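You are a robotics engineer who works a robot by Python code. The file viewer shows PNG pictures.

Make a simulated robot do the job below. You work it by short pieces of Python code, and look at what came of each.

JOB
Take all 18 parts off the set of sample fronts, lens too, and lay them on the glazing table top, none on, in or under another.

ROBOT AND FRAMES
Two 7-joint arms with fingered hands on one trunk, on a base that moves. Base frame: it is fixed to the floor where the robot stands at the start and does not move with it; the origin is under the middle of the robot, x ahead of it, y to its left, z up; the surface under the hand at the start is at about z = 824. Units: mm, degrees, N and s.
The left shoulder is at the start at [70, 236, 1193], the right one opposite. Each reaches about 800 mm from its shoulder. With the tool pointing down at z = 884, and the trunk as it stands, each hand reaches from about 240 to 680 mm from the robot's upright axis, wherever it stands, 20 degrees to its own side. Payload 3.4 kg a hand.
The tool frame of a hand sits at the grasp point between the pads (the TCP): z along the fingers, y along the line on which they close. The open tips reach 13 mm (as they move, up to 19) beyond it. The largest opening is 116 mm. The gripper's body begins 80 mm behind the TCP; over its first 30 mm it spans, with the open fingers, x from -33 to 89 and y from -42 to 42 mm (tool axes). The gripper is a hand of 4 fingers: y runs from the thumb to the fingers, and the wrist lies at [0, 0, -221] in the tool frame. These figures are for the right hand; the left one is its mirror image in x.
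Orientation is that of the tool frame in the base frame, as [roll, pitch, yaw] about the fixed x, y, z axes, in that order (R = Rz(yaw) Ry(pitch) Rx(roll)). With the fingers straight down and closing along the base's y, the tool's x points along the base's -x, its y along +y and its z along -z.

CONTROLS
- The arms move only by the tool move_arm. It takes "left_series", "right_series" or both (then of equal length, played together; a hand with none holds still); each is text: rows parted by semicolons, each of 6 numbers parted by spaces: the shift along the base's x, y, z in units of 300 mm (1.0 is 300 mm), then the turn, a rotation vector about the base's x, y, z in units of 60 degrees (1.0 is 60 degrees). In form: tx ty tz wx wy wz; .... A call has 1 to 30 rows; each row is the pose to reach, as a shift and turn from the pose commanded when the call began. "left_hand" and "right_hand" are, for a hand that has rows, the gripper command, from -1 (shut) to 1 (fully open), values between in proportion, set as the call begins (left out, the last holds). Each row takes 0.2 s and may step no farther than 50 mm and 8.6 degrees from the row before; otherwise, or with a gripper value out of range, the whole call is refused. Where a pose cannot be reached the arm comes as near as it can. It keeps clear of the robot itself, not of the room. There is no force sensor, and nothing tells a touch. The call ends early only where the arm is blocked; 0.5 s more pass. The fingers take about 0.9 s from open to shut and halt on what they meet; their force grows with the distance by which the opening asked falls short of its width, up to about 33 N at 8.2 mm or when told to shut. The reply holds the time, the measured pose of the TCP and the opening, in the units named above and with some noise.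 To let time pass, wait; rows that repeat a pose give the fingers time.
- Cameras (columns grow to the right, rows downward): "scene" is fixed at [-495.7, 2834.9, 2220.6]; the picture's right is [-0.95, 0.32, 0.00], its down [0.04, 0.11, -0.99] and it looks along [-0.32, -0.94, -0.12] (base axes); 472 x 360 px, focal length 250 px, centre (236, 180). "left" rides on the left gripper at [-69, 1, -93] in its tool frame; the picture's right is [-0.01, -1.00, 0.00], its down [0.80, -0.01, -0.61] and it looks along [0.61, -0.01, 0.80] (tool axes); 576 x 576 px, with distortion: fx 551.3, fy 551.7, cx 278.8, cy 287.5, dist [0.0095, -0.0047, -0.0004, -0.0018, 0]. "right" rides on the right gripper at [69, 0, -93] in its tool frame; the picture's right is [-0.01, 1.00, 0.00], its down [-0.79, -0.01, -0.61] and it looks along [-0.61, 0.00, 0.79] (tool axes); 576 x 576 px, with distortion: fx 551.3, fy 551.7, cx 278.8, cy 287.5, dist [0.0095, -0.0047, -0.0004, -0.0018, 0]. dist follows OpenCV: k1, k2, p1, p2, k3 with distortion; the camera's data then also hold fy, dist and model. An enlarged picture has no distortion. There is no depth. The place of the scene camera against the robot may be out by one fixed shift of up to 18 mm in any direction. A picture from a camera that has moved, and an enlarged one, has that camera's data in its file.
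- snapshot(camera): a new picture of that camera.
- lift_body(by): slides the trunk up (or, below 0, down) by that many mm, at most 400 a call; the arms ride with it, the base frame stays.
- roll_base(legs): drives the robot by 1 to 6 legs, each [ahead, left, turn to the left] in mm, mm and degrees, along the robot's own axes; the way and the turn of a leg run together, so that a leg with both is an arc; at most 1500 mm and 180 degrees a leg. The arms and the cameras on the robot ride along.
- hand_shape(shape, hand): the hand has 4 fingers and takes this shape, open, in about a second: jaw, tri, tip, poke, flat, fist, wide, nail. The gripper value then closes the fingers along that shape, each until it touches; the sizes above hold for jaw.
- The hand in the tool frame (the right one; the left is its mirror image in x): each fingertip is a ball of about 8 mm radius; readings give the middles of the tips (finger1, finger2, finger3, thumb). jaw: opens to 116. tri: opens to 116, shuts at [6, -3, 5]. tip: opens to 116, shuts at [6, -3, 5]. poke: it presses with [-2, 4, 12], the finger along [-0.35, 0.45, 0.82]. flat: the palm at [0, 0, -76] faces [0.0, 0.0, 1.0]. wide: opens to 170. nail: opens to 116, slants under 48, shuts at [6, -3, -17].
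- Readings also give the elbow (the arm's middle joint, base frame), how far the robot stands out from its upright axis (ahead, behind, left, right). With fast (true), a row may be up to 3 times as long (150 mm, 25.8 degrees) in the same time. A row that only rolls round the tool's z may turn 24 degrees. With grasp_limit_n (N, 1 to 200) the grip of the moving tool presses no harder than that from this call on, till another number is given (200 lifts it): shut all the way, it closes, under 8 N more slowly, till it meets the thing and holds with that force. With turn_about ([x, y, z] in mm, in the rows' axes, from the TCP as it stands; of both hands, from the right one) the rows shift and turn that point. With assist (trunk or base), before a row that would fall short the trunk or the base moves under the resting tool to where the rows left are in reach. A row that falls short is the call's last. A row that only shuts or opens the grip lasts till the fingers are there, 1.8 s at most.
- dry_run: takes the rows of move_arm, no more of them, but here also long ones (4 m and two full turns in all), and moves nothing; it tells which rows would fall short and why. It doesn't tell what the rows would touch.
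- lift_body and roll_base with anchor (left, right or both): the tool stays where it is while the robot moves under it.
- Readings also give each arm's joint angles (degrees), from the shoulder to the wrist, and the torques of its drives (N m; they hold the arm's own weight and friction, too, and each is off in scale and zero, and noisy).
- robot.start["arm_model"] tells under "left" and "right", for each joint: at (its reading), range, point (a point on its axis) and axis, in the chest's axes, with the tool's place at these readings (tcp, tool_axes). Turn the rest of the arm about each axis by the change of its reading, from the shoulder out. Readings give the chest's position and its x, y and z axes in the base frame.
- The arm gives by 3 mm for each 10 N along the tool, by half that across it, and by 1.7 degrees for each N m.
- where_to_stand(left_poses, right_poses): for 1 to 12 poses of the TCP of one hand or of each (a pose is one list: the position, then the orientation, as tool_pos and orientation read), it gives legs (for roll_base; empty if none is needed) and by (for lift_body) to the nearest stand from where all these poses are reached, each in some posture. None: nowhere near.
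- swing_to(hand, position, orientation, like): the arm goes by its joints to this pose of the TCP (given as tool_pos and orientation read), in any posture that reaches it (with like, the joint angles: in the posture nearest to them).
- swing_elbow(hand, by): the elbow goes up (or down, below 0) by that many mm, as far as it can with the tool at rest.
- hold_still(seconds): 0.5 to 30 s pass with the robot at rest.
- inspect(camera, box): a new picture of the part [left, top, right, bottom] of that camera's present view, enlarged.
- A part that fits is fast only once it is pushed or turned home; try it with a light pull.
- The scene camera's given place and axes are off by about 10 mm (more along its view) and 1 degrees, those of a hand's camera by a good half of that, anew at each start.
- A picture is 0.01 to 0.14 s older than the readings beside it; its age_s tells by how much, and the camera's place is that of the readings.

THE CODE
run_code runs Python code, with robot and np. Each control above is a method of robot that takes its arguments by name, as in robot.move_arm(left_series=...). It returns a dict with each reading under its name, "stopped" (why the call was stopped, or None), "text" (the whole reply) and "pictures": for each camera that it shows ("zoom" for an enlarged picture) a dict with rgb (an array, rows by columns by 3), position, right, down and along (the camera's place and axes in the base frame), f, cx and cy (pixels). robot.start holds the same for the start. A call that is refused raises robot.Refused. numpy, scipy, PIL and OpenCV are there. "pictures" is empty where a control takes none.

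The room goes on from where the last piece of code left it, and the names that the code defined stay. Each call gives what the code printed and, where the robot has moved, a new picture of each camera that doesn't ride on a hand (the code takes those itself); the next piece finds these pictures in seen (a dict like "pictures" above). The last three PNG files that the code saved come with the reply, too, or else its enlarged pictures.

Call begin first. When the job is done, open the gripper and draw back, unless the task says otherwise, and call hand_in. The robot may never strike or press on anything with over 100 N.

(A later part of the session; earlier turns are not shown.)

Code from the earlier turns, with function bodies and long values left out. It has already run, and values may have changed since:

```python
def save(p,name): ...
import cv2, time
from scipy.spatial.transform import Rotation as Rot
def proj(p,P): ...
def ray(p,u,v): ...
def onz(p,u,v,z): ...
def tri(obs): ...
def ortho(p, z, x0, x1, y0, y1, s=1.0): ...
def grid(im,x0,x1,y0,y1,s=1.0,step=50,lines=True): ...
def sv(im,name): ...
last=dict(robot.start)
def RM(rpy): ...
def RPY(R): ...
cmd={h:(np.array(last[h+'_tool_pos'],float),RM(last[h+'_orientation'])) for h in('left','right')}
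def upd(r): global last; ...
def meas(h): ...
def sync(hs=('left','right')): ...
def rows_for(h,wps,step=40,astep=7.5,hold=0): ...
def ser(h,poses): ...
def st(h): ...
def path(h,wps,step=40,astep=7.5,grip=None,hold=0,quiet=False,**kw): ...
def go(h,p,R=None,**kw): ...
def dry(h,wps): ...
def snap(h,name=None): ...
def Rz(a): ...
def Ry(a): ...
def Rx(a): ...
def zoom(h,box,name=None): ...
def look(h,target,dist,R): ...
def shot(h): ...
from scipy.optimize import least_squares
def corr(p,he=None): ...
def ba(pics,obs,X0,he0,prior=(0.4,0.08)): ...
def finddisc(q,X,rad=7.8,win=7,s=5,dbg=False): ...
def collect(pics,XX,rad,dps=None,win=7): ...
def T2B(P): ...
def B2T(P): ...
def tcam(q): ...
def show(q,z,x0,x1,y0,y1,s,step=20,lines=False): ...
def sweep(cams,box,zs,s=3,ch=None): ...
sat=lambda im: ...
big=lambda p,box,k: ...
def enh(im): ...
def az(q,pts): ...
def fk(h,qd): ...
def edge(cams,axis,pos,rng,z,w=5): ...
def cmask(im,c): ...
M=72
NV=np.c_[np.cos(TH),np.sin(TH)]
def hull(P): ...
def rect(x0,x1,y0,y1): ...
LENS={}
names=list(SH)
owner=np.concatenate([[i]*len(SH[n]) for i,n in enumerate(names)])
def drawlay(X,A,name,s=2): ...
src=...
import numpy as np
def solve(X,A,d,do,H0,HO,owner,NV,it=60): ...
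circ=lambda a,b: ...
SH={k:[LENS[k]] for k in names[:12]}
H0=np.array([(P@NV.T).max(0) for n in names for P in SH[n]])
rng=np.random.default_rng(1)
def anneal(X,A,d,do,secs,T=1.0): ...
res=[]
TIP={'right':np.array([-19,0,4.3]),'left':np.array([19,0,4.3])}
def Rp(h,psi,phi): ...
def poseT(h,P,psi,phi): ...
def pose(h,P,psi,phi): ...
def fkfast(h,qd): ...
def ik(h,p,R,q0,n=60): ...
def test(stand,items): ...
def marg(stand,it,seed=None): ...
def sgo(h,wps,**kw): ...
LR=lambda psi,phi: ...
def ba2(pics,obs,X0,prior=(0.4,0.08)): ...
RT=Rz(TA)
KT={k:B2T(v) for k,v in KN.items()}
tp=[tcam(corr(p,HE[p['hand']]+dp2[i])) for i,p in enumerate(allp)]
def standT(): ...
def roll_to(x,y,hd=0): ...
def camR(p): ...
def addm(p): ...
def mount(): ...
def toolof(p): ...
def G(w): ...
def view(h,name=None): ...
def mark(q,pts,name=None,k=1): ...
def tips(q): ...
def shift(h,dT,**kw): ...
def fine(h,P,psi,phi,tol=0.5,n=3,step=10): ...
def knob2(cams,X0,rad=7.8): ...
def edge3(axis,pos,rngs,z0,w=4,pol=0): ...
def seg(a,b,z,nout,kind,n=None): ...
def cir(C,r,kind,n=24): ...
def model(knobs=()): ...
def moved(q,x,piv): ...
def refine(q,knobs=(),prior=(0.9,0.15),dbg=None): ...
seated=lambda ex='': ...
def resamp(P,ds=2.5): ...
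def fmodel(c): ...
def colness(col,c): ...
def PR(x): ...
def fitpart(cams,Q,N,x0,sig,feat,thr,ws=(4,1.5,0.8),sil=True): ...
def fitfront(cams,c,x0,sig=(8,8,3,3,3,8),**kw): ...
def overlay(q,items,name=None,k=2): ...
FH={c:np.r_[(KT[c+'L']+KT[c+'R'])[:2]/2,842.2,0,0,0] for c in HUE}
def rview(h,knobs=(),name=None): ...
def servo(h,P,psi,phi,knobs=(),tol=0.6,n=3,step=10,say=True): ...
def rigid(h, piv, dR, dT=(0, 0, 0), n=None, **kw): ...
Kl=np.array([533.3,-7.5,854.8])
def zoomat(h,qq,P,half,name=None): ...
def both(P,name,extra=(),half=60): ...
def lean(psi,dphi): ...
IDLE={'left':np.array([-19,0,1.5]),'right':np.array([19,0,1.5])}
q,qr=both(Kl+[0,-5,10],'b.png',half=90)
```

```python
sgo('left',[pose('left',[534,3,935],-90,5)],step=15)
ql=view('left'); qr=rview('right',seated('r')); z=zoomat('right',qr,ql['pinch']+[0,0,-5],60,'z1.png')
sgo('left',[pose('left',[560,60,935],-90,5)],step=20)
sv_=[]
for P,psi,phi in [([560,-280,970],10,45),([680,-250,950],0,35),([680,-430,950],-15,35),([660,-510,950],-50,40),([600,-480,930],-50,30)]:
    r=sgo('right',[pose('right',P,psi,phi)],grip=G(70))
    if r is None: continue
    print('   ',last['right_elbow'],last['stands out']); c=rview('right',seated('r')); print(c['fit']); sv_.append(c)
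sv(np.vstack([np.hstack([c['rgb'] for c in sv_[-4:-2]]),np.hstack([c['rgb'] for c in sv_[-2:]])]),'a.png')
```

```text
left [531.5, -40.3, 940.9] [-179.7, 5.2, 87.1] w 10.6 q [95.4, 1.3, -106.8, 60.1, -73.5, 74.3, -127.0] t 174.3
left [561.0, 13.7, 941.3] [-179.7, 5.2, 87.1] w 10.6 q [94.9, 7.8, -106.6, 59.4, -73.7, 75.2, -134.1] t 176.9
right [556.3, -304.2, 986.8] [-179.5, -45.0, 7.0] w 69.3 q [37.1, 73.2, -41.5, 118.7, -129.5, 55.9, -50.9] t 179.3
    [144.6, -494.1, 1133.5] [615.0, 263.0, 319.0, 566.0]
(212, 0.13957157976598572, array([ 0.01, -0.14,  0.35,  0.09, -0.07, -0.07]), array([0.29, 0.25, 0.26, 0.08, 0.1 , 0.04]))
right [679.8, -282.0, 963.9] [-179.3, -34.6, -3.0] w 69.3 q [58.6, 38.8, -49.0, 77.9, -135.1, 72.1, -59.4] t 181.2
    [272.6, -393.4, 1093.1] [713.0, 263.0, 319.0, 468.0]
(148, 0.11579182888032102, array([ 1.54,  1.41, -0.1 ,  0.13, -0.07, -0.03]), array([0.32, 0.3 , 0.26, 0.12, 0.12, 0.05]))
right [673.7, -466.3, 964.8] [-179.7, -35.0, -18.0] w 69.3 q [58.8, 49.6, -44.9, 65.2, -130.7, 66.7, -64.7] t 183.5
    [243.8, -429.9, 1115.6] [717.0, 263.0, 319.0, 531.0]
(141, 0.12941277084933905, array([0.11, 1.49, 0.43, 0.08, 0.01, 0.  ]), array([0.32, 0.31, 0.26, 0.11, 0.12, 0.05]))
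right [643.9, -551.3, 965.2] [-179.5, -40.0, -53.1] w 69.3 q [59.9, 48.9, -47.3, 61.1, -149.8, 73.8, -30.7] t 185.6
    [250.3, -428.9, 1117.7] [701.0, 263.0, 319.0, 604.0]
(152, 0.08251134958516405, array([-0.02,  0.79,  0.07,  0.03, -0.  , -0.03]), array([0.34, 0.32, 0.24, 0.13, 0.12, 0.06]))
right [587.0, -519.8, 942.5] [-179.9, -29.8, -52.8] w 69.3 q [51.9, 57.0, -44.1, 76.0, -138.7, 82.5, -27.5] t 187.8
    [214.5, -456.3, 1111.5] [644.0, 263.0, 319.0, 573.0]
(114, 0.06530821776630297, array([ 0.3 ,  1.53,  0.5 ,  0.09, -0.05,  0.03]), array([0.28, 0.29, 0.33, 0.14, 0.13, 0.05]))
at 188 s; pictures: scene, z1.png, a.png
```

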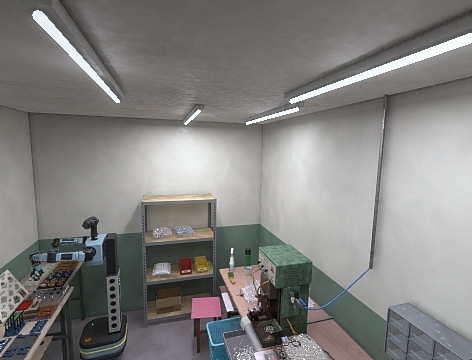

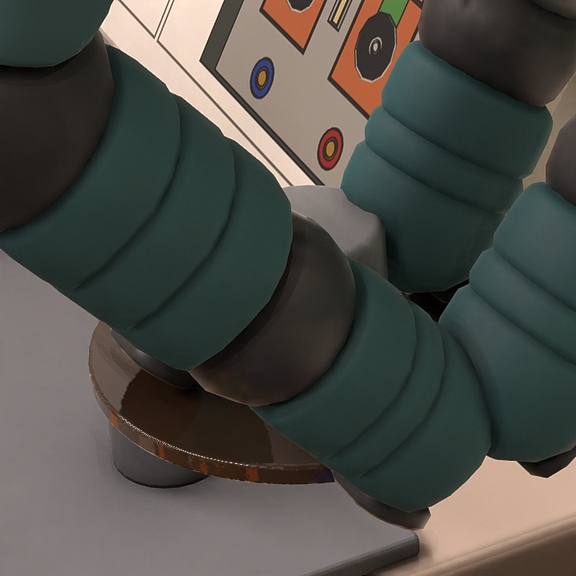

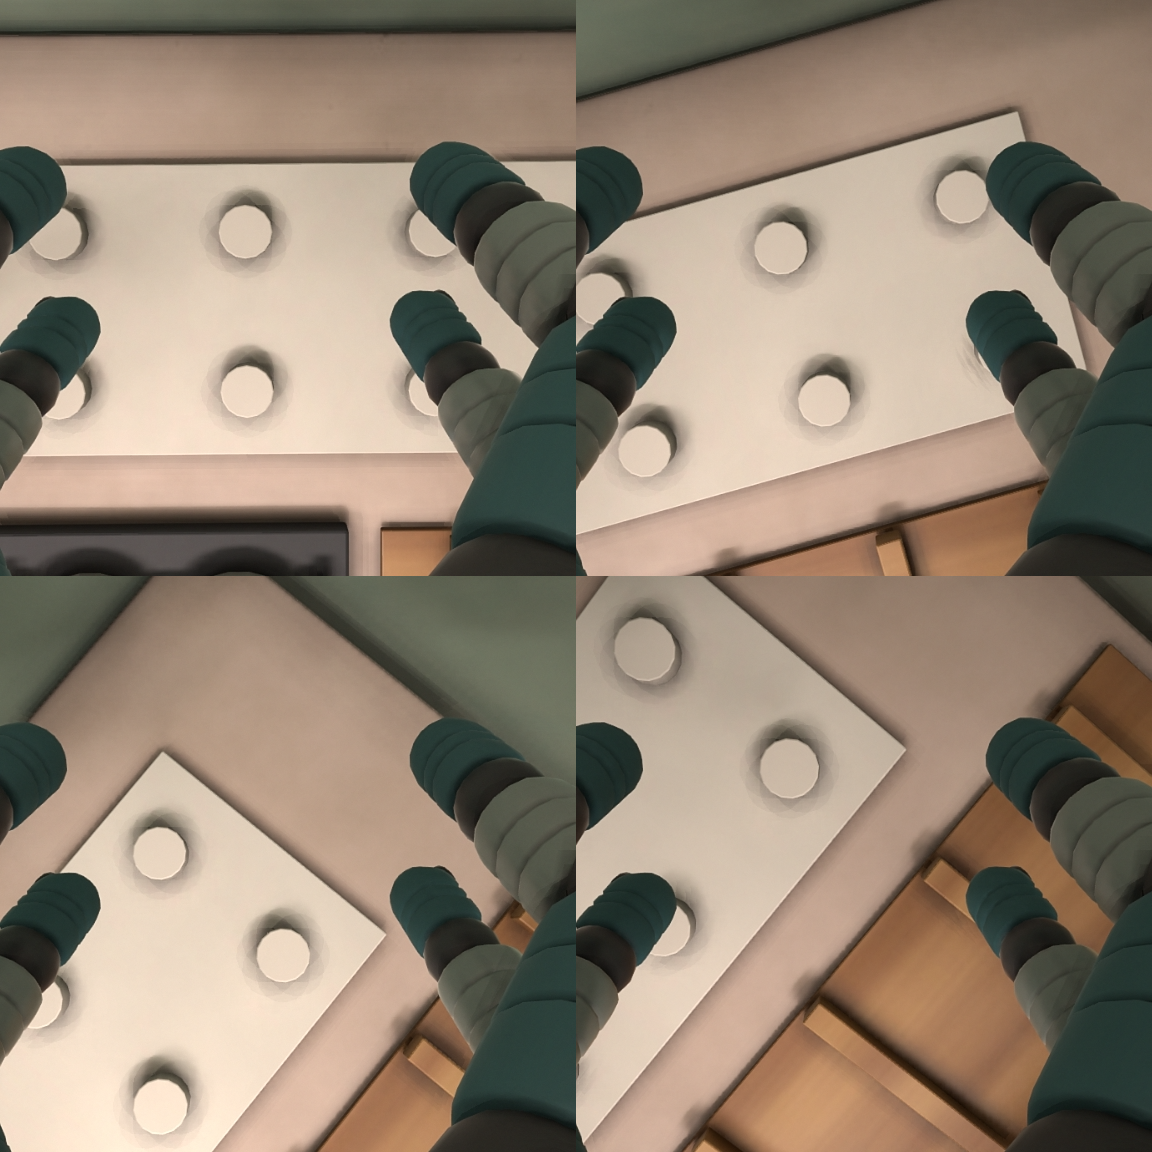

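```python
r=sgo('right',[pose('right',[680,-420,950],-50,55)]); c=rview('right'); sv_.append(c); print(c['fit']); save(c,'a.png')
far=[refine(tp[i],seated()) for i in(5,6,7,8,9)]
for f_ in far: print(f_['fit'][:3])
def edge4(cams,axis,pos,rngs,z0,w=4):
    rows=[]
    for c in cams:
        for rg in rngs:
            v=edge([c],axis,pos,rg,z0,w)[0]
            if v is None or abs(v-pos)>w-0.6: continue
            rows.append((v,(v-c['position'][axis])/(z0-c['position'][2]),np.mean(rg)))
    rows=np.array(rows); s=least_squares(lambda x:np.r_[x[0]-rows[:,1]*x[1]-rows[:,0],x[1]/20],[pos,0],loss='cauchy',f_scale=0.3)
    return 'pos %.2f z %.2f n %d med|res| %.2f slopes %.2f..%.2f'%(s.x[0],z0+s.x[1],len(rows),np.median(np.abs(s.fun)),rows[:,1].min(),rows[:,1].max())
A_=sv_+far
print('table back',edge4(A_,0,801,[(-220,-180),(-300,-260),(-420,-380),(-580,-550)],820))
print('table right',edge4(A_,1,-632,[(590,620),(660,700),(720,760)],820))
print('white back',edge4(A_,0,743,[(-220,-180),(-300,-260),(-420,-380),(-520,-490)],824.7))
print('white right',edge4(A_,1,-533,[(615,640),(660,700),(710,735)],824.7))
print('wood back',edge4(A_,0,570,[(-322,-303),(-400,-360),(-480,-440),(-560,-520)],824.7))
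sv(np.hstack([show(sv_[4],820,550,620,-520,-420,5,10),show(sv_[0],820,550,620,-370,-270,5,10)]),'b.png')
```

```text
right [666.0, -457.2, 967.7] [-179.1, -54.9, -53.2] w 69.3 q [63.2, 45.2, -65.7, 73.1, -163.5, 78.0, -6.3] t 189.7
(185, 0.09992820069759911, array([ 0.24,  1.4 ,  0.74,  0.03, -0.03, -0.01]), array([0.32, 0.28, 0.17, 0.1 , 0.12, 0.05]))
(539, 0.11448508662746296, array([ 0.28, -0.25,  0.11,  0.04,  0.05,  0.01]))
(597, 0.11498807899767825, array([-0.18,  0.53,  0.59, -0.1 ,  0.  , -0.01]))
(624, 0.13103985969085657, array([-0.22,  0.08,  0.27,  0.  , -0.02, -0.01]))
(283, 0.11539874813901634, array([ 0.25, -0.03, -0.19, -0.03, -0.  , -0.02]))
(162, 0.09585353527462855, array([ 0.55,  0.46,  0.12,  0.11, -0.08,  0.03]))
table back pos 803.00 z 820.29 n 19 med|res| 0.07 slopes -1.49..-0.41
table right pos -631.75 z 820.08 n 10 med|res| 0.03 slopes 0.27..0.90
white back pos 743.08 z 824.84 n 24 med|res| 0.09 slopes -1.33..-0.18
white right pos -533.40 z 824.31 n 19 med|res| 0.04 slopes 0.04..0.55
wood back pos 570.20 z 824.07 n 23 med|res| 0.17 slopes -0.81..0.49
at 190 s; pictures: scene, a.png, b.png
```

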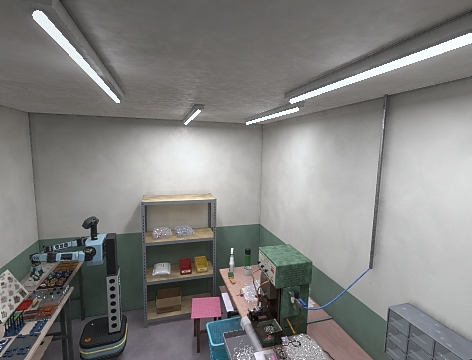

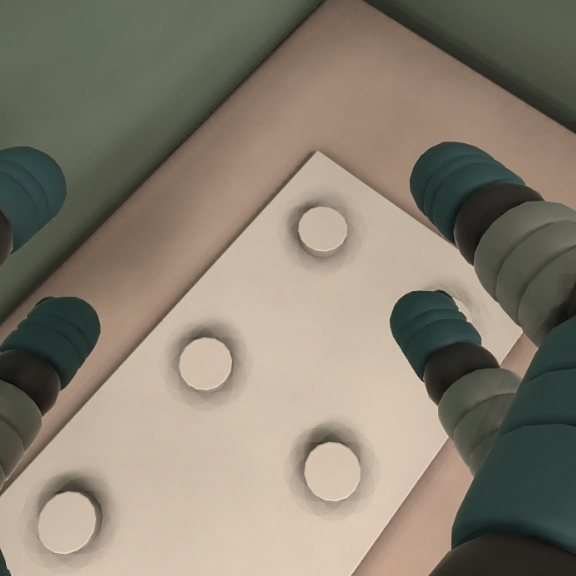

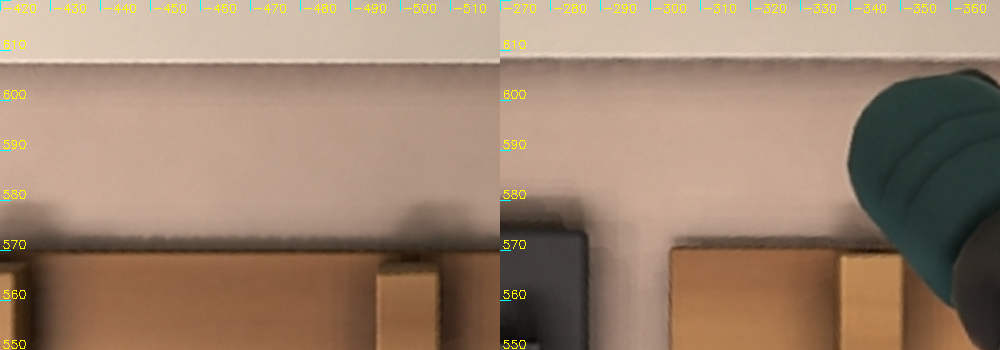

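```python
def wallsweep(cams,axis,vals,arng,zrng):
    out=[]; a=np.arange(*arng,1.0); z=np.arange(*zrng,1.0); A,Z=np.meshgrid(a,z)
    for v in vals:
        P=np.stack([np.full_like(A,v),A,Z] if axis==0 else [A,np.full_like(A,v),Z],-1); gs=[]
        for c in cams:
            uv=np.nan_to_num(proj(c,P),nan=-9); ok=(uv.min(-1)>2)&(uv.max(-1)<573)
            im=cv2.remap(np.asarray(c['rgb']).astype(np.float32),uv[...,0].astype(np.float32),uv[...,1].astype(np.float32),cv2.INTER_LINEAR)
            ok&=(im[...,1]>im[...,2]+8)&(im[...,1]>im[...,0])&(im[...,0]>im[...,2]); ok=cv2.erode(ok.astype(np.uint8),np.ones((17,17),np.uint8))>0
            g=np.log(im.mean(2)+5); gs.append((cv2.GaussianBlur(g,(0,0),1.5)-cv2.GaussianBlur(g,(0,0),4),ok))
        num=0;n=0
        for i in range(len(gs)):
            for j in range(i):
                m=gs[i][1]&gs[j][1]
                if m.sum()>1500: x,y=gs[i][0][m],gs[j][0][m]; num+=np.corrcoef(x,y)[0,1]*m.sum(); n+=m.sum()
        out.append(num/max(n,1))
    return np.round(out,2)
vs=np.arange(800,826,2.); print(vs); print(wallsweep(sv_[1:4]+sv_[5:]+far,0,vs,(-600,0),(830,1050)))
vs=-np.arange(630,656,2.); print(vs); print(wallsweep([sv_[3],sv_[5],far[3],far[4]],1,vs,(450,790),(830,1050)))
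c1,a1=az(far[3],[(50+243/3,340+98/3),(50+228/3,340+150/3),(50+150/3,340+430/3),(50+75/3,340+705/3)])
for xw in(805,810,815): print(xw,c1[1]+(xw-c1[0])*np.tan(np.radians(np.mean(a1))))
sgo('right',[pose('right',[600,-380,960],-30,40)])
```

```text
[800. 802. 804. 806. 808. 810. 812. 814. 816. 818. 820. 822. 824.]
[0.88 0.9  0.91 0.9  0.86 0.8  0.78 0.78 0.76 0.73 0.68 0.62 0.58]
[-630. -632. -634. -636. -638. -640. -642. -644. -646. -648. -650. -652. -654.]
[0.55 0.6  0.6  0.66 0.59 0.69 0.75 0.72 0.64 0.56 0.44 0.36 0.28]
805 -641.3400200700071
810 -642.8718654935665
815 -644.4037109171259
right [594.0, -412.7, 974.2] [-179.6, -40.3, -32.9] w 69.3 q [62.1, 65.2, -65.3, 100.2, -138.7, 74.9, -19.9] t 191.7
at 192 s; pictures: scene
```

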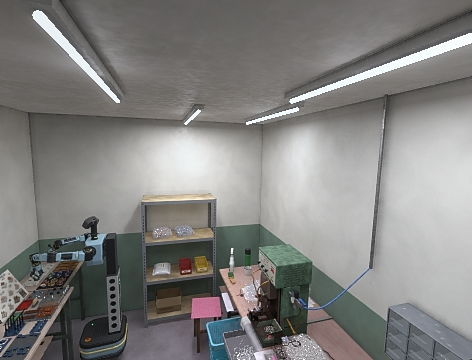

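```python
vs=np.arange(800,826,2.); print(vs)
for zr in((870,1050),(900,1050)): print(wallsweep(sv_[1:4]+sv_[5:]+far,0,vs,(-600,0),zr), wallsweep(far,0,vs,(-600,0),zr))
OBS=[rect(607.6,743.1,-533.4,-33.8),rect(300,573.5,-287.8,56.6),rect(300,570.2,-620,-280),rect(300,572,40,70),rect(300,568,-640,-600)]
HO=np.array([(P@NV.T).max(0) for P in OBS])
src2=src.replace('799.0','801.0').replace('63.0','64.0').replace('-628.2','-630.5').replace("bounds=[(x-35,x+35) for x in X.ravel()]","bounds=list(zip(np.maximum(X-35,[0,-605]).ravel(),np.minimum(X+35,[773,99]).ravel()))").replace("    M=len(NV);","    X=np.clip(X,[0,-605],[773,99]); M=len(NV);")
exec(src2)
L2={'y':(772,-108,0),'o':(772,-257,0),'r':(772,-406,0),'g':(773,-556,0),'p':(645,-558,270),'b':(645,-605,270),
'bL':(589,-340,0),'bR':(589,-420,0),'gR':(722,-585,0),'pR':(601,-12,0),
'rL':(599,39,0),'rR':(772,-7,0),'oL':(762,40,0),'yR':(706,35,0),'gL':(722,-12,75),'yL':(665,-6,0),'pL':(652,42,90),'oR':(589,-500,0)}
def anneal2(X,A,d,do,secs,T=1.0,fixed=()):
    X,e,per=solve(X,A,d,do,H0,HO,owner,NV); best=(e,X.copy(),A.copy()); t0=time.time(); n=0
    while time.time()-t0<secs:
        X2,A2=X.copy(),A.copy(); w=per+per.mean()*0.5+1e-6; i=rng.choice(18,p=w/w.sum()); u=rng.random(); n+=1
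        if u<0.3 and i<12: A2[i]=rng.choice([-90,-75,-60,-45,-30,-15,0,0,15,30,45,60,75,90]); X2[i]+=rng.normal(0,3,2)
        elif u<0.65:
            j=rng.integers(12) if i<12 else 12+rng.integers(6); X2[[i,j]]=X2[[j,i]]; A2[[i,j]]=A2[[j,i]]
            if i<12 and rng.random()<0.5: A2[i]=rng.integers(-6,7)*15
        elif u<0.85 and i<12:
            X2[i]=[(rng.uniform(595,775),rng.uniform(-12,40)),(rng.uniform(590,775),rng.uniform(-605,-550)),(771,rng.uniform(-605,40)),(589,rng.uniform(-540,-300))][rng.integers(4)]; A2[i]=rng.integers(-1,2)*90
        else: X2[i]+=rng.normal(0,12,2)
        X2,e2,per2=solve(X2,A2,d,do,H0,HO,owner,NV,40)
        if e2<e+T*(1-(time.time()-t0)/secs)*-np.log(rng.random()): X,A,e,per=X2,A2,e2,per2
        if e<best[0]: best=(e,X.copy(),A.copy())
    return best+(n,)
for nm in 'ab':
    b=anneal2(np.array([L2[n][:2] for n in names],float),np.array([L2[n][2] for n in names],float),6,2.5,40,1.5); res.append(b); print(b[0],b[3],{n:(*np.round(x).astype(int).tolist(),int(a)) for n,x,a in zip(names,b[1],b[2])}); drawlay(b[1],b[2],nm+'.png')
```

```text
[800. 802. 804. 806. 808. 810. 812. 814. 816. 818. 820. 822. 824.]
[0.25 0.27 0.28 0.28 0.27 0.27 0.24 0.21 0.18 0.15 0.13 0.11 0.08] [0.25 0.26 0.27 0.28 0.28 0.27 0.24 0.21 0.17 0.15 0.13 0.11 0.08]
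[0.23 0.28 0.3  0.32 0.32 0.31 0.29 0.25 0.22 0.18 0.14 0.11 0.08] [0.23 0.28 0.3  0.32 0.32 0.31 0.29 0.25 0.22 0.18 0.14 0.11 0.08]
10.480000000000945 3067 {'rR': (717, 41, -60), 'rL': (698, -8, -75), 'oR': (773, 42, -75), 'oL': (763, -12, 90), 'yR': (661, 38, 15), 'yL': (599, 37, 0), 'gR': (589, -474, 0), 'gL': (645, -11, -60), 'bR': (589, -330, 0), 'bL': (589, -405, 0), 'pR': (593, -557, -30), 'pL': (595, -16, -15), 'r': (773, -407, 0), 'o': (773, -558, 0), 'y': (773, -104, 0), 'g': (773, -256, 0), 'b': (687, -557, 270), 'p': (655, -605, 270)}
14.17506881345206 3171 {'rR': (708, -8, 75), 'rL': (599, -9, -30), 'oR': (607, 47, -30), 'oL': (719, 36, 15), 'yR': (767, -3, 90), 'yL': (661, 36, -90), 'gR': (654, -12, -75), 'gL': (773, 45, -75), 'bR': (589, -490, 0), 'bL': (589, -432, 0), 'pR': (731, -587, -15), 'pL': (592, -344, 15), 'r': (773, -104, 0), 'o': (773, -255, 0), 'y': (773, -406, 0), 'g': (773, -558, 0), 'b': (645, -556, 270), 'p': (645, -605, 270)}
at 192 s; pictures: a.png, b.png
```

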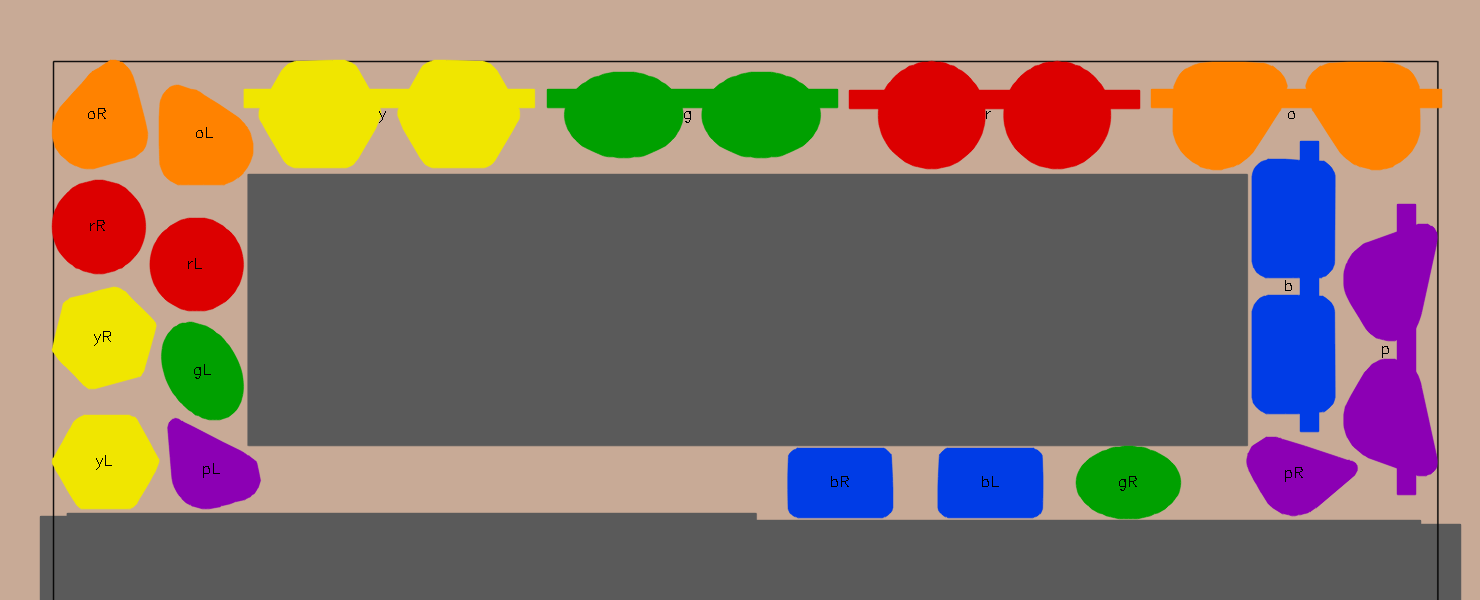

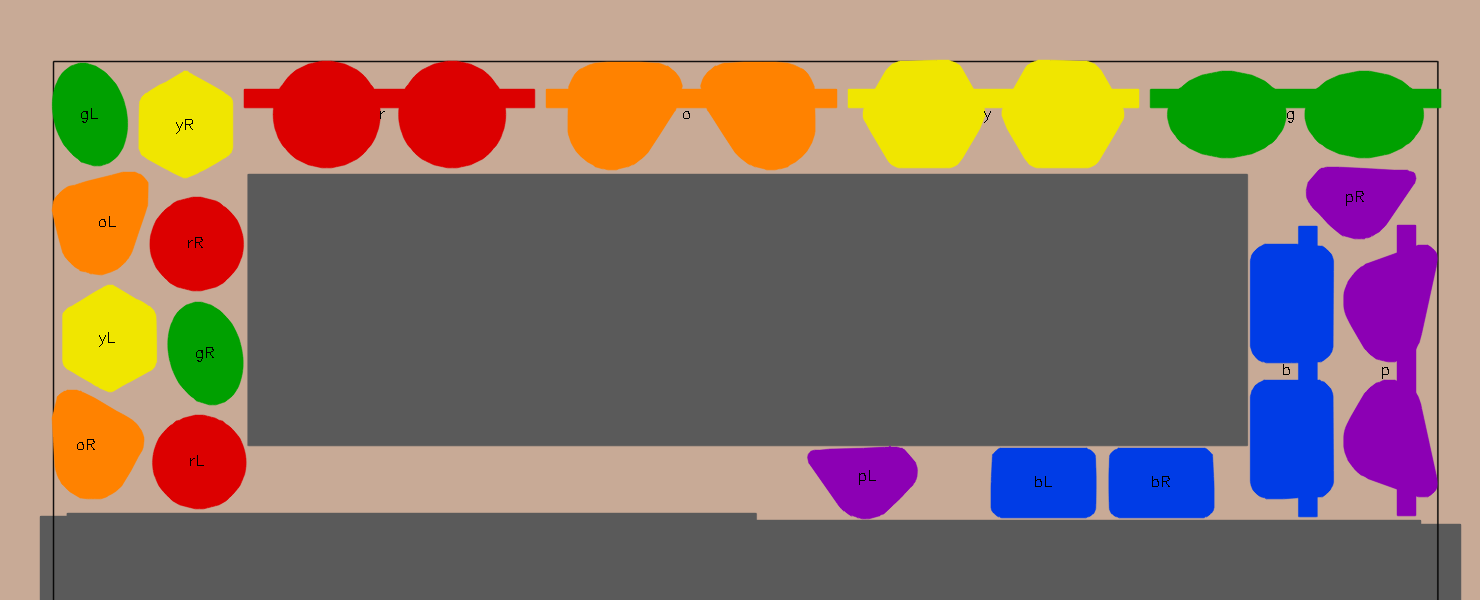

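```python
src3=src2.replace("v2=np.maximum(do-s2[np.arange(len(k2)),k2],0); g2=2*v2[:,None]*NV[k2]","v2=2*np.maximum(do-s2[np.arange(len(k2)),k2],0); g2=4*v2[:,None]*NV[k2]").replace('773','772.5')
exec(src3)
L3={'y':(772,-104,0),'o':(772,-255,0),'r':(772,-406,0),'g':(772,-557,0),'p':(682,-605,270),'b':(682,-557,270),
'bL':(589,-340,0),'bR':(589,-420,0),'gR':(591,-545,0),'gL':(591,-603,0),
'rL':(599,39,0),'rR':(772,-7,0),'oL':(762,40,0),'yR':(706,35,0),'pR':(722,-12,75),'yL':(665,-6,0),'pL':(652,42,90),'oR':(600,-12,0)}
for nm in 'ab':
    b=anneal2(np.array([L3[n][:2] for n in names],float),np.array([L3[n][2] for n in names],float),5.5,2.2,42,1.5); res.append(b); print(b[0],b[3],{n:(*np.round(x).astype(int).tolist(),int(a)) for n,x,a in zip(names,b[1],b[2])}); drawlay(b[1],b[2],nm+'.png')
```

```text
26.000000000001553 3141 {'rR': (772, 41, 0), 'rL': (757, -9, 60), 'oR': (648, -4, 30), 'oL': (610, 39, 0), 'yR': (720, 38, 0), 'yL': (599, -9, 0), 'gR': (666, 46, -90), 'gL': (589, -382, 0), 'bR': (589, -440, 0), 'bL': (589, -315, 0), 'pR': (593, -559, -15), 'pL': (706, -12, -90), 'r': (772, -103, 0), 'o': (772, -558, 0), 'y': (772, -254, 0), 'g': (669, -605, 270), 'b': (686, -557, 270), 'p': (772, -404, 0)}
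26.000000000001553 3078 {'rR': (640, -8, 60), 'rL': (719, 39, 45), 'oR': (757, -9, -45), 'oL': (698, -10, 75), 'yR': (772, 38, -15), 'yL': (665, 39, 75), 'gR': (589, -394, 0), 'gL': (591, -577, 15), 'bR': (589, -316, 0), 'bL': (589, -452, 0), 'pR': (608, 48, 75), 'pL': (596, -9, 15), 'r': (772, -407, 0), 'o': (772, -558, 0), 'y': (772, -104, 0), 'g': (686, -557, 270), 'b': (769, -257, 0), 'p': (668, -605, 270)}
at 192 s; pictures: a.png, b.png
```

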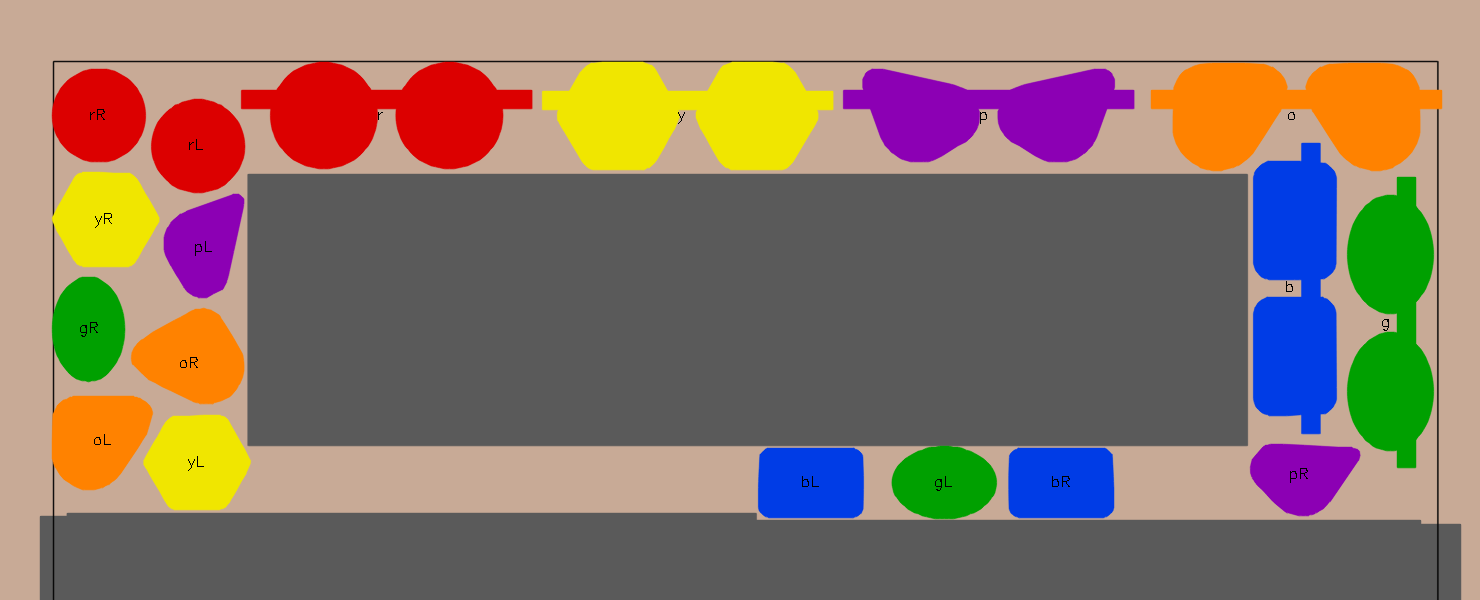

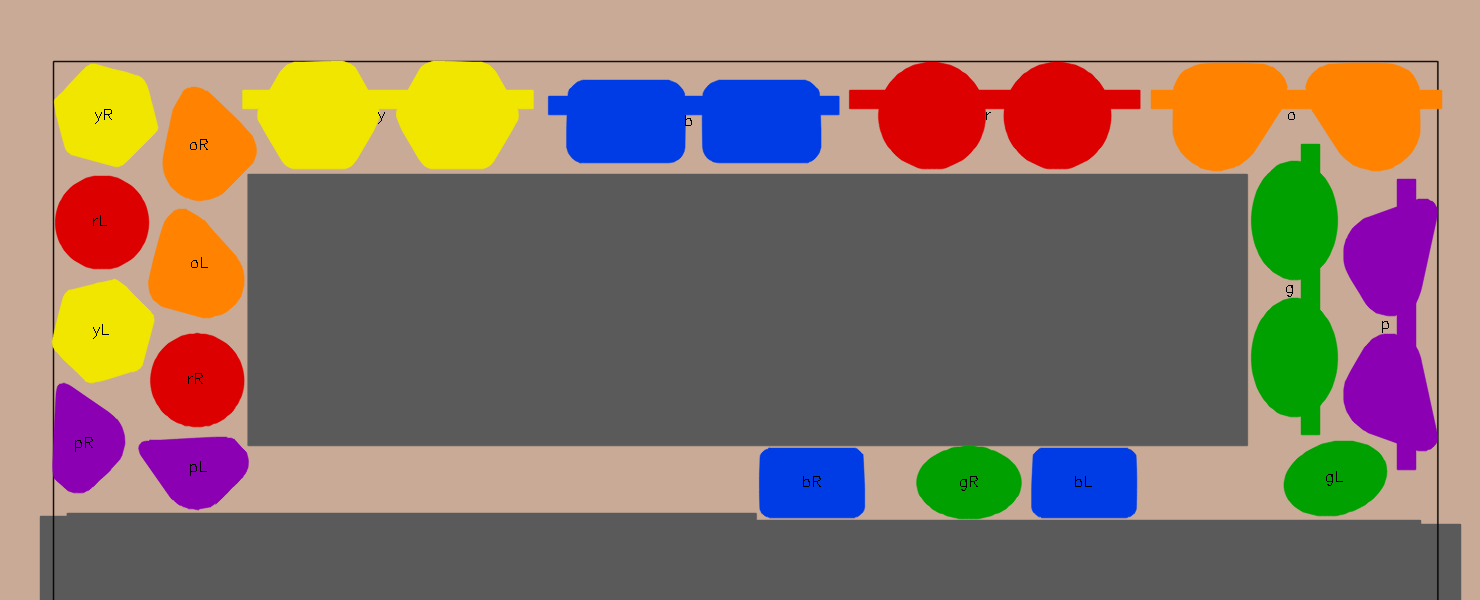

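```python
FIX={'r':(772.3,-105,0),'y':(772.3,-256,0),'o':(773,-407,0),'p':(770.5,-558,0),'b':(657,-557,270),'g':(657,-605,270),'bL':(588.9,-322,0),'bR':(588.9,-380,0),'gL':(588.9,-438,0),'gR':(588.9,-496,0)}
full=(names,owner,H0,HO)
n8=['rL','rR','yL','yR','oL','oR','pL','pR']; own8=np.arange(8); H8=np.array([(LENS[n]@NV.T).max(0) for n in n8])
HO8=np.vstack([HO,[((P+FIX['r'][:2])@NV.T).max(0)+3.5 for P in SH['r']]])
allow={'r':[0],'y':[-30,-15,0,15],'o':[-45,-30,-15,0,15,30,45,60,75,90],'p':[-45,-30,-15,0,15,30,45,60,75]}
def run8(d,secs):
    best=None; t0=time.time()
    while time.time()-t0<secs:
        slots=np.array([(772,40),(760,-9),(718,40),(705,-9),(662,40),(650,-9),(605,40),(596,-12)],float)
        X=slots[rng.permutation(8)]; A=np.array([rng.choice(allow[n[0]]) for n in n8],float)
        sc=lambda X,e: e+max(0,X[0,0]-725)
        X,e,per=solve(X,A,d,2.5,H8,HO8,own8,NV,40); e=sc(X,e)
        for it in range(350):
            X2,A2=X.copy(),A.copy(); i=rng.integers(8); u=rng.random()
            if u<0.55: A2[i]=rng.choice(allow[n8[i][0]])
            elif u<0.85: j=rng.integers(8); X2[[i,j]]=X2[[j,i]]
            else: X2[i]+=rng.normal(0,12,2)
            X2,e2,_=solve(X2,A2,d,2.5,H8,HO8,own8,NV,30); e2=sc(X2,e2)
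            if e2<e: X,A,e=X2,A2,e2
        tot=e+0.004*np.abs(A).sum()
        if best is None or tot<best[0]: best=(tot,e,X,A)
    return best
b=run8(6.5,60); print(b[:2])
LAY=dict(FIX); LAY.update({n:(round(float(x[0]),1),round(float(x[1]),1),float(a)) for n,x,a in zip(n8,b[2],b[3])}); print(LAY)
def gaps(L):
    out=[]
    Hs={n:[((P@Rz(L[n][2])[:2,:2].T+L[n][:2])@NV.T).max(0) for P in SH[n]] for n in L}
    ks=list(L)
    for i,a in enumerate(ks):
        for b_ in ks[:i]:
            g=min((-np.roll(hb,M//2)-ha).max() for ha in Hs[a] for hb in Hs[b_])
            if g<9: out.append((round(float(g),1),a,b_))
        g=min((-np.roll(ha,M//2)-ho).max() for ha in Hs[a] for ho in HO[:3])
        if g<3: out.append((round(float(g),1),a,'board'))
        g=min(min(803-ha[0],65-ha[M//4],631.8-ha[3*M//4]) for ha in Hs[a])
        if g<2: out.append((round(float(g),1),a,'edge'))
    return sorted(out)
print(gaps(LAY)); drawlay(np.array([LAY[n][:2] for n in names]),[LAY[n][2] for n in names],'a.png')
```

```text
(np.float64(0.48), np.float64(0.0))
{'r': (772.3, -105, 0), 'y': (772.3, -256, 0), 'o': (773, -407, 0), 'p': (770.5, -558, 0), 'b': (657, -557, 270), 'g': (657, -605, 270), 'bL': (588.9, -322, 0), 'bR': (588.9, -380, 0), 'gL': (588.9, -438, 0), 'gR': (588.9, -496, 0), 'rL': (703.2, -8.1, 0.0), 'rR': (723.6, 40.8, 0.0), 'yL': (648.3, -5.0, 0.0), 'yR': (608.9, 38.7, -15.0), 'oL': (667.4, 38.6, 0.0), 'oR': (761.7, -5.3, -45.0), 'pL': (772.5, 42.1, -15.0), 'pR': (597.3, -15.8, -45.0)}
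[(0.7, 'gL', 'board'), (0.7, 'gR', 'board'), (1.0, 'oL', 'edge'), (1.0, 'pL', 'edge'), (1.0, 'rR', 'edge'), (1.1, 'yR', 'edge'), (1.3, 'p', 'edge'), (1.5, 'bL', 'board'), (1.5, 'bR', 'board'), (2.5, 'o', 'board'), (2.5, 'rL', 'board'), (2.5, 'y', 'board'), (2.6, 'r', 'board'), (2.6, 'yL', 'board'), (5.8, 'gL', 'bR'), (5.9, 'bR', 'bL'), (6.0, 'g', 'b'), (6.0, 'gR', 'gL'), (6.0, 'o', 'y'), (6.0, 'p', 'o'), (6.0, 'y', 'r'), (6.5, 'oL', 'rL'), (6.5, 'oL', 'yL'), (6.5, 'pL', 'rR'), (6.5, 'rR', 'rL'), (6.6, 'oR', 'r'), (6.8, 'pR', 'yL'), (7.5, 'pR', 'yR'), (7.7, 'pL', 'oR'), (8.0, 'oR', 'rL'), (8.3, 'yL', 'rL'), (8.3, 'yR', 'yL'), (9.0, 'oL', 'yR')]
at 192 s; pictures: a.png
```

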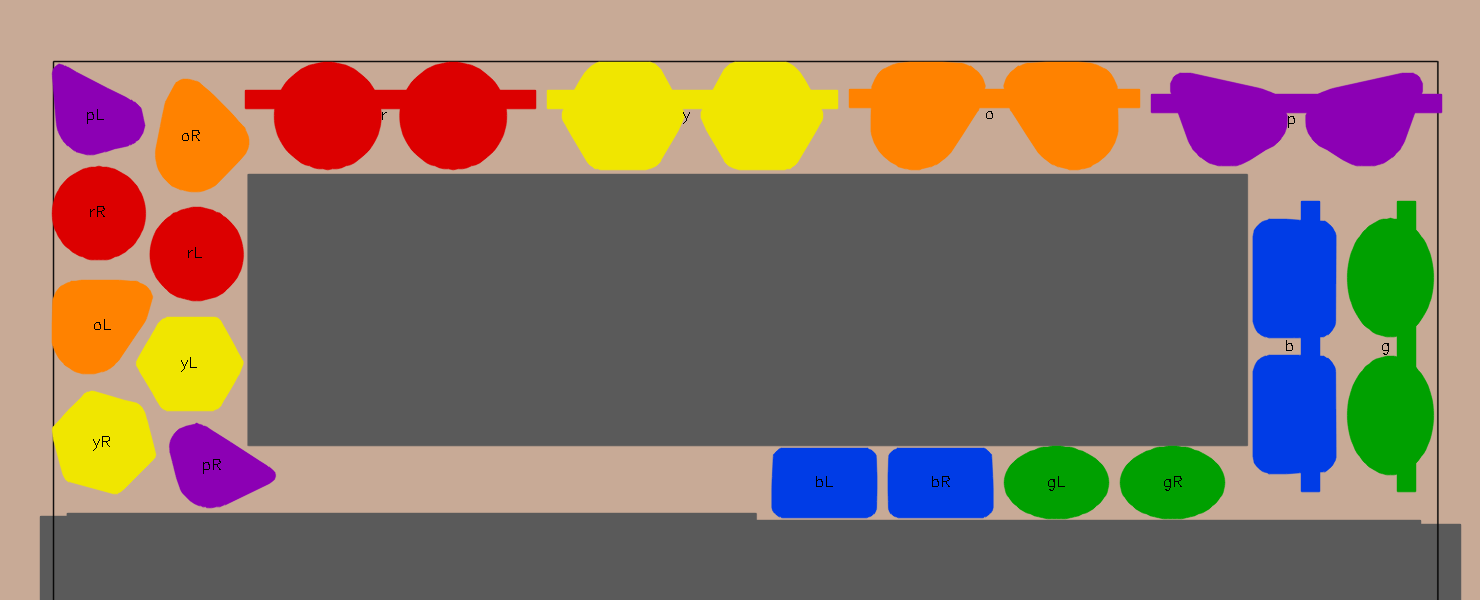

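```python
gone={'rL'}
def seated(ex=''): return [KT[k] for k in KT if k[0] not in ex and k not in gone]
Pt=np.array([615,20,850.])
sgo('left',[pose('left',Pt+[0,0,50],-90,5),pose('left',Pt,-90,5)],step=15)
wv=look('right',T2B([615,10,835]),300,RT@Rp('right',50,75)); sgo('right',[pose('right',[580,-300,970],20,55),wv],grip=1); print(last['right_elbow'],last['stands out'])
q=servo('left',Pt,-90,5,n=1)
z0=q['pinch'][2]
for dz in(836-z0,-2,-1.5):
    shift('left',[0,0,dz],step=3,hold=1); q=rview('left'); print(q['pinch'],q['fit'][:3],last['left_joint torques'])
qr=view('right'); z=zoomat('right',qr,Pt-[0,0,20],60); sv(np.hstack([q['rgb'],z['rgb']]),'a.png')
```

```text
NOT MOVED: left hand would fall short: row 1, 2 (row 1: the arm is stretched; short by 21.0 mm and 0.0 degrees; no clear posture reaches the last pose from here; it does with the base 100.0 mm ahead and 0.0 to the left; it does with the tool turned by [-1.0, -30.0, 3.0] degrees about the base axes; with assist the robot looks for a place from which the rows are in reach)
right [538.7, -100.8, 984.6] [-178.9, -75.0, 46.4] w 115.5 q [46.0, 63.8, -69.6, 115.0, -140.1, 5.5, -64.4] t 195.0
[181.8, -468.8, 1104.0] [615.0, 263.0, 318.0, 541.0]
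large error [ 57.2  -40.63 -85.54]
servo left pinch [557.8   60.63 935.54] err [ 57.2  -40.63 -85.54] 0.45 its 0 fit 18 0.03 [-0.    0.55  0.19]
!! stopped None err 10.3 0.5
time_s: 203.1
left_tool_pos: [559.5, 17.7, 851.2]
left_orientation: [-179.7, 5.3, 87.1]
left_grip_width: 12.0
left_shape: jaw
left_fingertips: [[-18.7, 5.0, 0.7], [19.2, 14.3, 3.3], [18.8, -10.7, 2.1], [-19.4, -5.8, 0.8]]
left_joint angles: [85.4, 3.3, -111.1, 50.4, -75.2, 67.3, -138.3]
left_joint torques: [3.65, -2.67, 0.99, -0.02, 0.22, -1.42, 0.32]
left_elbow: [343.5, 222.5, 1169.0]
right_tool_pos: [538.1, -100.2, 984.4]
right_orientation: [-179.4, -75.0, 47.0]
right_grip_width: 115.5
right_shape: jaw
right_fingertips: [[19.9, 65.8, 5.0], [-19.0, 65.8, 3.8], [-18.5, -66.4, 5.0], [19.2, -66.
[558.44  63.03 845.37] (0, 0, array([0., 0., 0., 0., 0., 0.])) [4.72, -3.2, 1.26, 0.14, 0.03, -1.57, 0.26]
!! stopped None err 12.2 0.7
time_s: 205.8
left_tool_pos: [558.5, 16.6, 851.1]
left_orientation: [-179.7, 5.6, 87.0]
left_grip_width: 12.6
left_shape: jaw
left_fingertips: [[-18.7, 5.0, 0.7], [19.2, 14.3, 3.3], [18.8, -10.7, 2.1], [-19.4, -5.8, 0.8]]
left_joint angles: [85.2, 3.5, -111.0, 50.4, -75.1, 67.1, -138.7]
left_joint torques: [2.19, -3.21, 0.28, 0.42, -0.08, -1.3, 0.31]
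left_elbow: [342.5, 228.3, 1168.1]
right_tool_pos: [538.1, -100.4, 984.5]
right_orientation: [-179.3, -75.2, 46.8]
right_grip_width: 115.5
right_shape: jaw
right_fingertips: [[19.9, 65.8, 5.0], [-19.0, 65.8, 3.8], [-18.5, -66.4, 5.0], [19.2, -66.0
[555.63  62.2  843.16] (8, 0.3734504862313016, array([-2.83, -0.37, -0.47, -0.  ,  0.03, -0.03])) [2.69, -3.13, -0.44, 0.24, -0.12, -1.42, 0.35]
!! stopped None err 13.4 0.8
time_s: 208.4
left_tool_pos: [558.5, 16.6, 850.9]
left_orientation: [-179.7, 5.7, 87.0]
left_grip_width: 12.8
left_shape: jaw
left_fingertips: [[-18.7, 5.0, 0.7], [19.2, 14.3, 3.3], [18.8, -10.7, 2.1], [-18.8, -6.4, 0.0]]
left_joint angles: [85.1, 3.5, -111.0, 50.3, -75.1, 67.0, -138.8]
left_joint torques: [1.12, -3.05, -0.69, -0.04, -0.22, -1.51, 0.31]
left_elbow: [344.9, 224.3, 1165.1]
right_tool_pos: [537.7, -100.3, 984.9]
right_orientation: [-179.4, -75.2, 46.9]
right_grip_width: 115.5
right_shape: jaw
right_fingertips: [[19.9, 65.8, 5.0], [-19.0, 65.8, 3.8], [-18.5, -66.4, 5.0], [19.2, -6
[558.12  63.93 846.17] (0, 0, array([0., 0., 0., 0., 0., 0.])) [1.82, -3.34, -0.46, 0.34, -0.26, -1.53, 0.41]
at 212 s; pictures: scene, a.png
```

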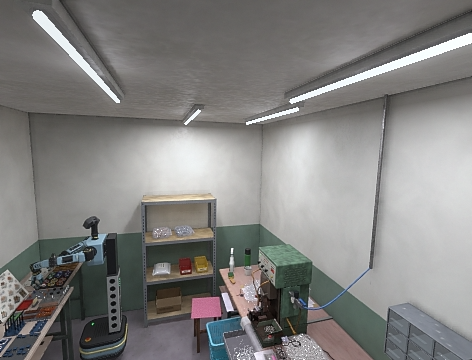

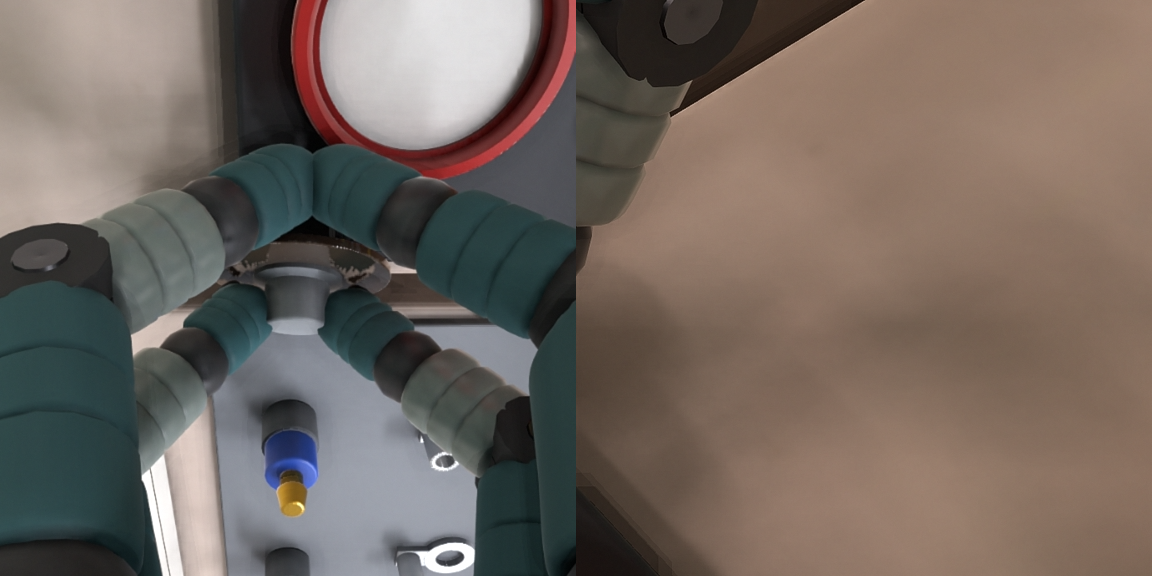

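```python
class Abort(Exception): pass
shift('left',[0,0,20],step=5); shift('left',[0,0,35],step=8)
def sgo(h,wps,**kw):
    t=dry(h,wps)
    if not t.startswith('every row'): raise Abort('NOT MOVED: '+t.split('\n')[0])
    return path(h,wps,**kw)
def path(h,wps,step=40,astep=7.5,grip=None,hold=0,quiet=False,maxerr=6,**kw):
    poses=rows_for(h,wps,step,astep,hold)
    while poses:
        ch,poses=poses[:30],poses[30:]
        a={h+'_series':ser(h,ch)}
        if grip is not None: a[h+'_hand']=float(grip)
        r=upd(robot.move_arm(**a,**kw)); cmd[h]=ch[-1]
        p,R=meas(h); e=np.linalg.norm(p-ch[-1][0]); ea=np.degrees(np.linalg.norm(Rot.from_matrix(R@ch[-1][1].T).as_rotvec()))
        if r['stopped'] or e>maxerr or ea>3:
            st(h); print(r['text'][-500:])
            if r['stopped'] or e>15: sync([h])
            raise Abort('stopped %s err %.1f %.1f'%(r['stopped'],e,ea))
    if not quiet: st(h)
    return r
def servo(h,P,psi,phi,knobs=(),tol=0.6,n=3,step=10,say=True):
    Rt=Rp(h,psi,phi)
    for i in range(n+1):
        q=rview(h,knobs); e=np.asarray(P,float)-q['pinch']; dR=Rt@q['RT'].T; ea=np.degrees(np.linalg.norm(Rot.from_matrix(dR).as_rotvec()))
        if np.linalg.norm(e)>8 or ea>4: raise Abort('large error %s %s'%(e,ea))
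        if (np.linalg.norm(e)<tol and ea<0.7) or i==n: break
        if ea<0.5: dR=np.eye(3)
        go(h,cmd[h][0]+T2B(e+q['RT']@TIP[h]-dR@q['RT']@TIP[h]),RT@dR@RT.T@cmd[h][1],step=step,quiet=True)
    if say: print('servo',h,'pinch',q['pinch'],'err',e,round(ea,2),'its',i,'fit',q['fit'][0],round(q['fit'][1],2),q['fit'][2][:3])
    return q
q=view('left'); print(q['pinch'],last['left_joint torques'],last['left_fingertips'])
wv=look('right',T2B([560,50,860]),300,RT@Rp('right',60,75)); sgo('right',[wv])
qr=rview('right',seated('r')); z=zoomat('right',qr,q['pinch']-[0,0,10],70); sv(np.hstack([q['rgb'],qr['rgb'],z['rgb']]),'a.png')
print(fitfront([qr],'r',FH['r'],sig=(3,3,2,3,4,4)))
```

```text
[558.19  61.92 887.53] [13.79, -0.62, 4.18, -2.21, -0.08, -0.17, 0.27] [[-18.7, 5.0, 0.7], [18.9, 14.2, 3.9], [19.2, -11.7, 2.5], [-17.7, -7.4, 2.8]]
right [503.8, -71.3, 1006.1] [-179.0, -74.8, 56.4] w 115.5 q [76.8, 65.6, -100.8, 119.1, -131.2, -2.0, -65.5] t 220.0
(array([534.86, -29.25, 842.15,   0.8 ,  -0.18,   0.42]), 116, 0.09)
at 221 s; pictures: scene, a.png
```

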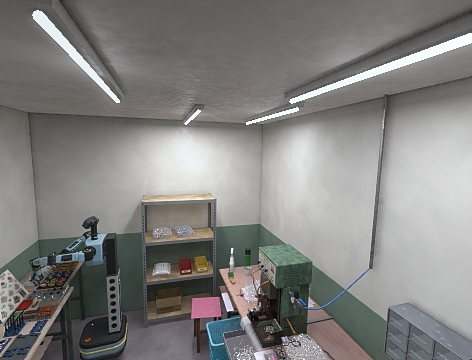

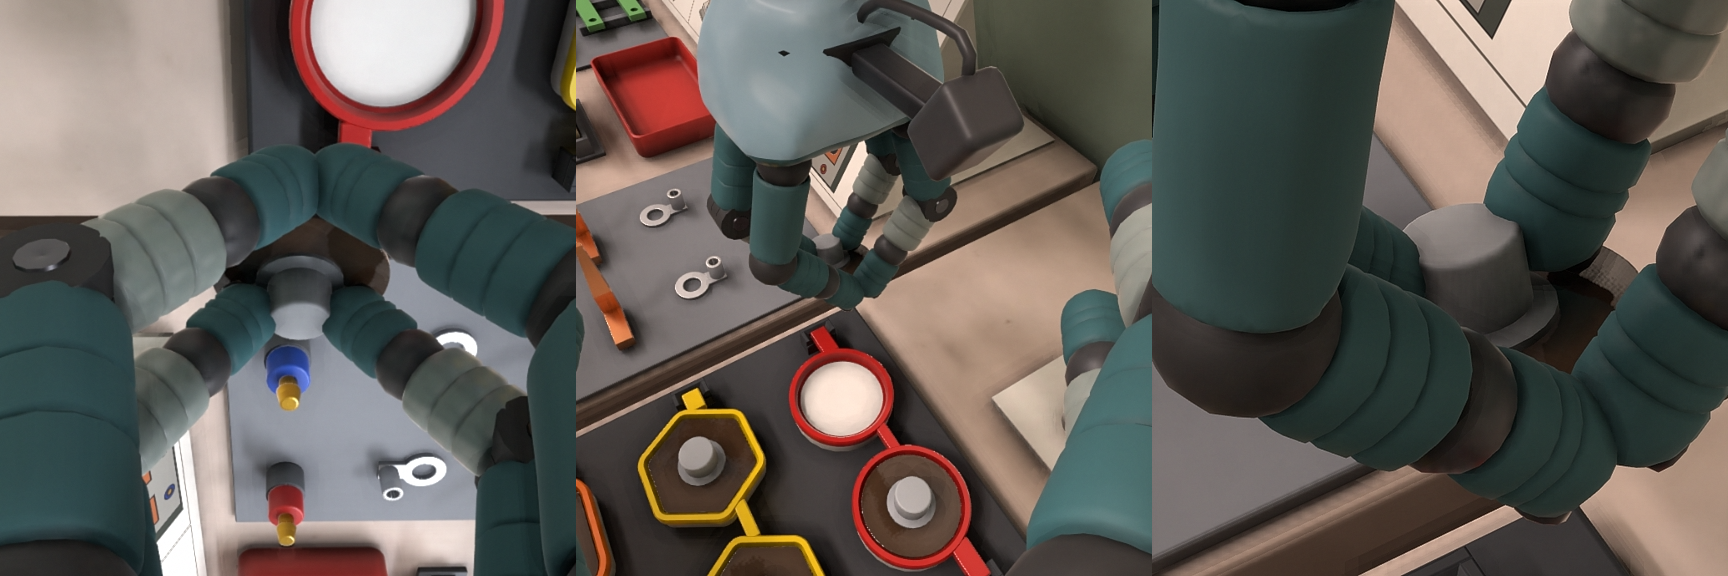

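```python
sgo('right',[pose('right',[560,-280,1060],0,45)],grip=G(40))
sgo('left',[pose('left',[520,40,1010],-90,5)],step=25)
print(last['stands out'],last['chest position'])
roll_to(33,-40)
r=upd(robot.lift_body(by=-70)); sync(); st('left'); st('right'); print(last['chest position'],last['left_elbow'],last['right_elbow'],last['stands out'])
for h in('left','right'):
    q=view(h); c=refine(q,seated(),prior=(3,0.5),dbg=True); print(h,c['pinch'],c['fit']); globals()['im_'+h]=c.get('dbg',q['rgb'])
sv(np.hstack([im_left,im_right]),'a.png')
```

```text
right [558.5, -304.3, 1074.3] [-179.5, -45.0, -3.0] w 39.8 q [79.2, 74.7, -71.4, 121.0, -122.7, 68.8, -37.3] t 223.7
left [519.1, -1.9, 1015.3] [-179.8, 5.2, 87.1] w 10.9 q [105.3, 11.4, -105.0, 73.1, -69.1, 79.1, -124.7] t 225.4
[588.0, 263.0, 333.0, 563.0] [3.1, -2.0, 1198.8]
stand [ 32.7 -35.3   0.3] None out [589.0, 263.0, 333.0, 562.0]
left [545.5, -64.8, 946.0] [-179.8, 5.2, 84.5] w 11.0 q [105.5, 11.3, -105.0, 72.8, -68.8, 79.3, -124.9] t 229.0
right [572.2, -368.5, 1006.2] [-179.6, -45.0, -5.5] w 39.8 q [79.8, 74.6, -71.9, 120.8, -122.6, 68.7, -37.3] t 229.0
[31.9, -40.2, 1127.3] [376.9, 209.1, 1193.8] [174.2, -539.2, 1119.3] [589.0, 263.0, 332.0, 562.0]
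left [550.03 -19.97 939.99] (78, 0.17413367694229676, array([ 0.28, -1.61,  0.44,  0.41, -0.28, -0.03]), array([0.5 , 0.34, 0.27, 0.18, 0.24, 0.09]))
right [ 579.49 -339.68  988.76] (260, 0.12431285008461454, array([ 0.05,  0.37,  0.93,  0.15, -0.11, -0.01]), array([0.49, 0.47, 0.48, 0.11, 0.16, 0.05]))
at 230 s; pictures: scene, a.png
```

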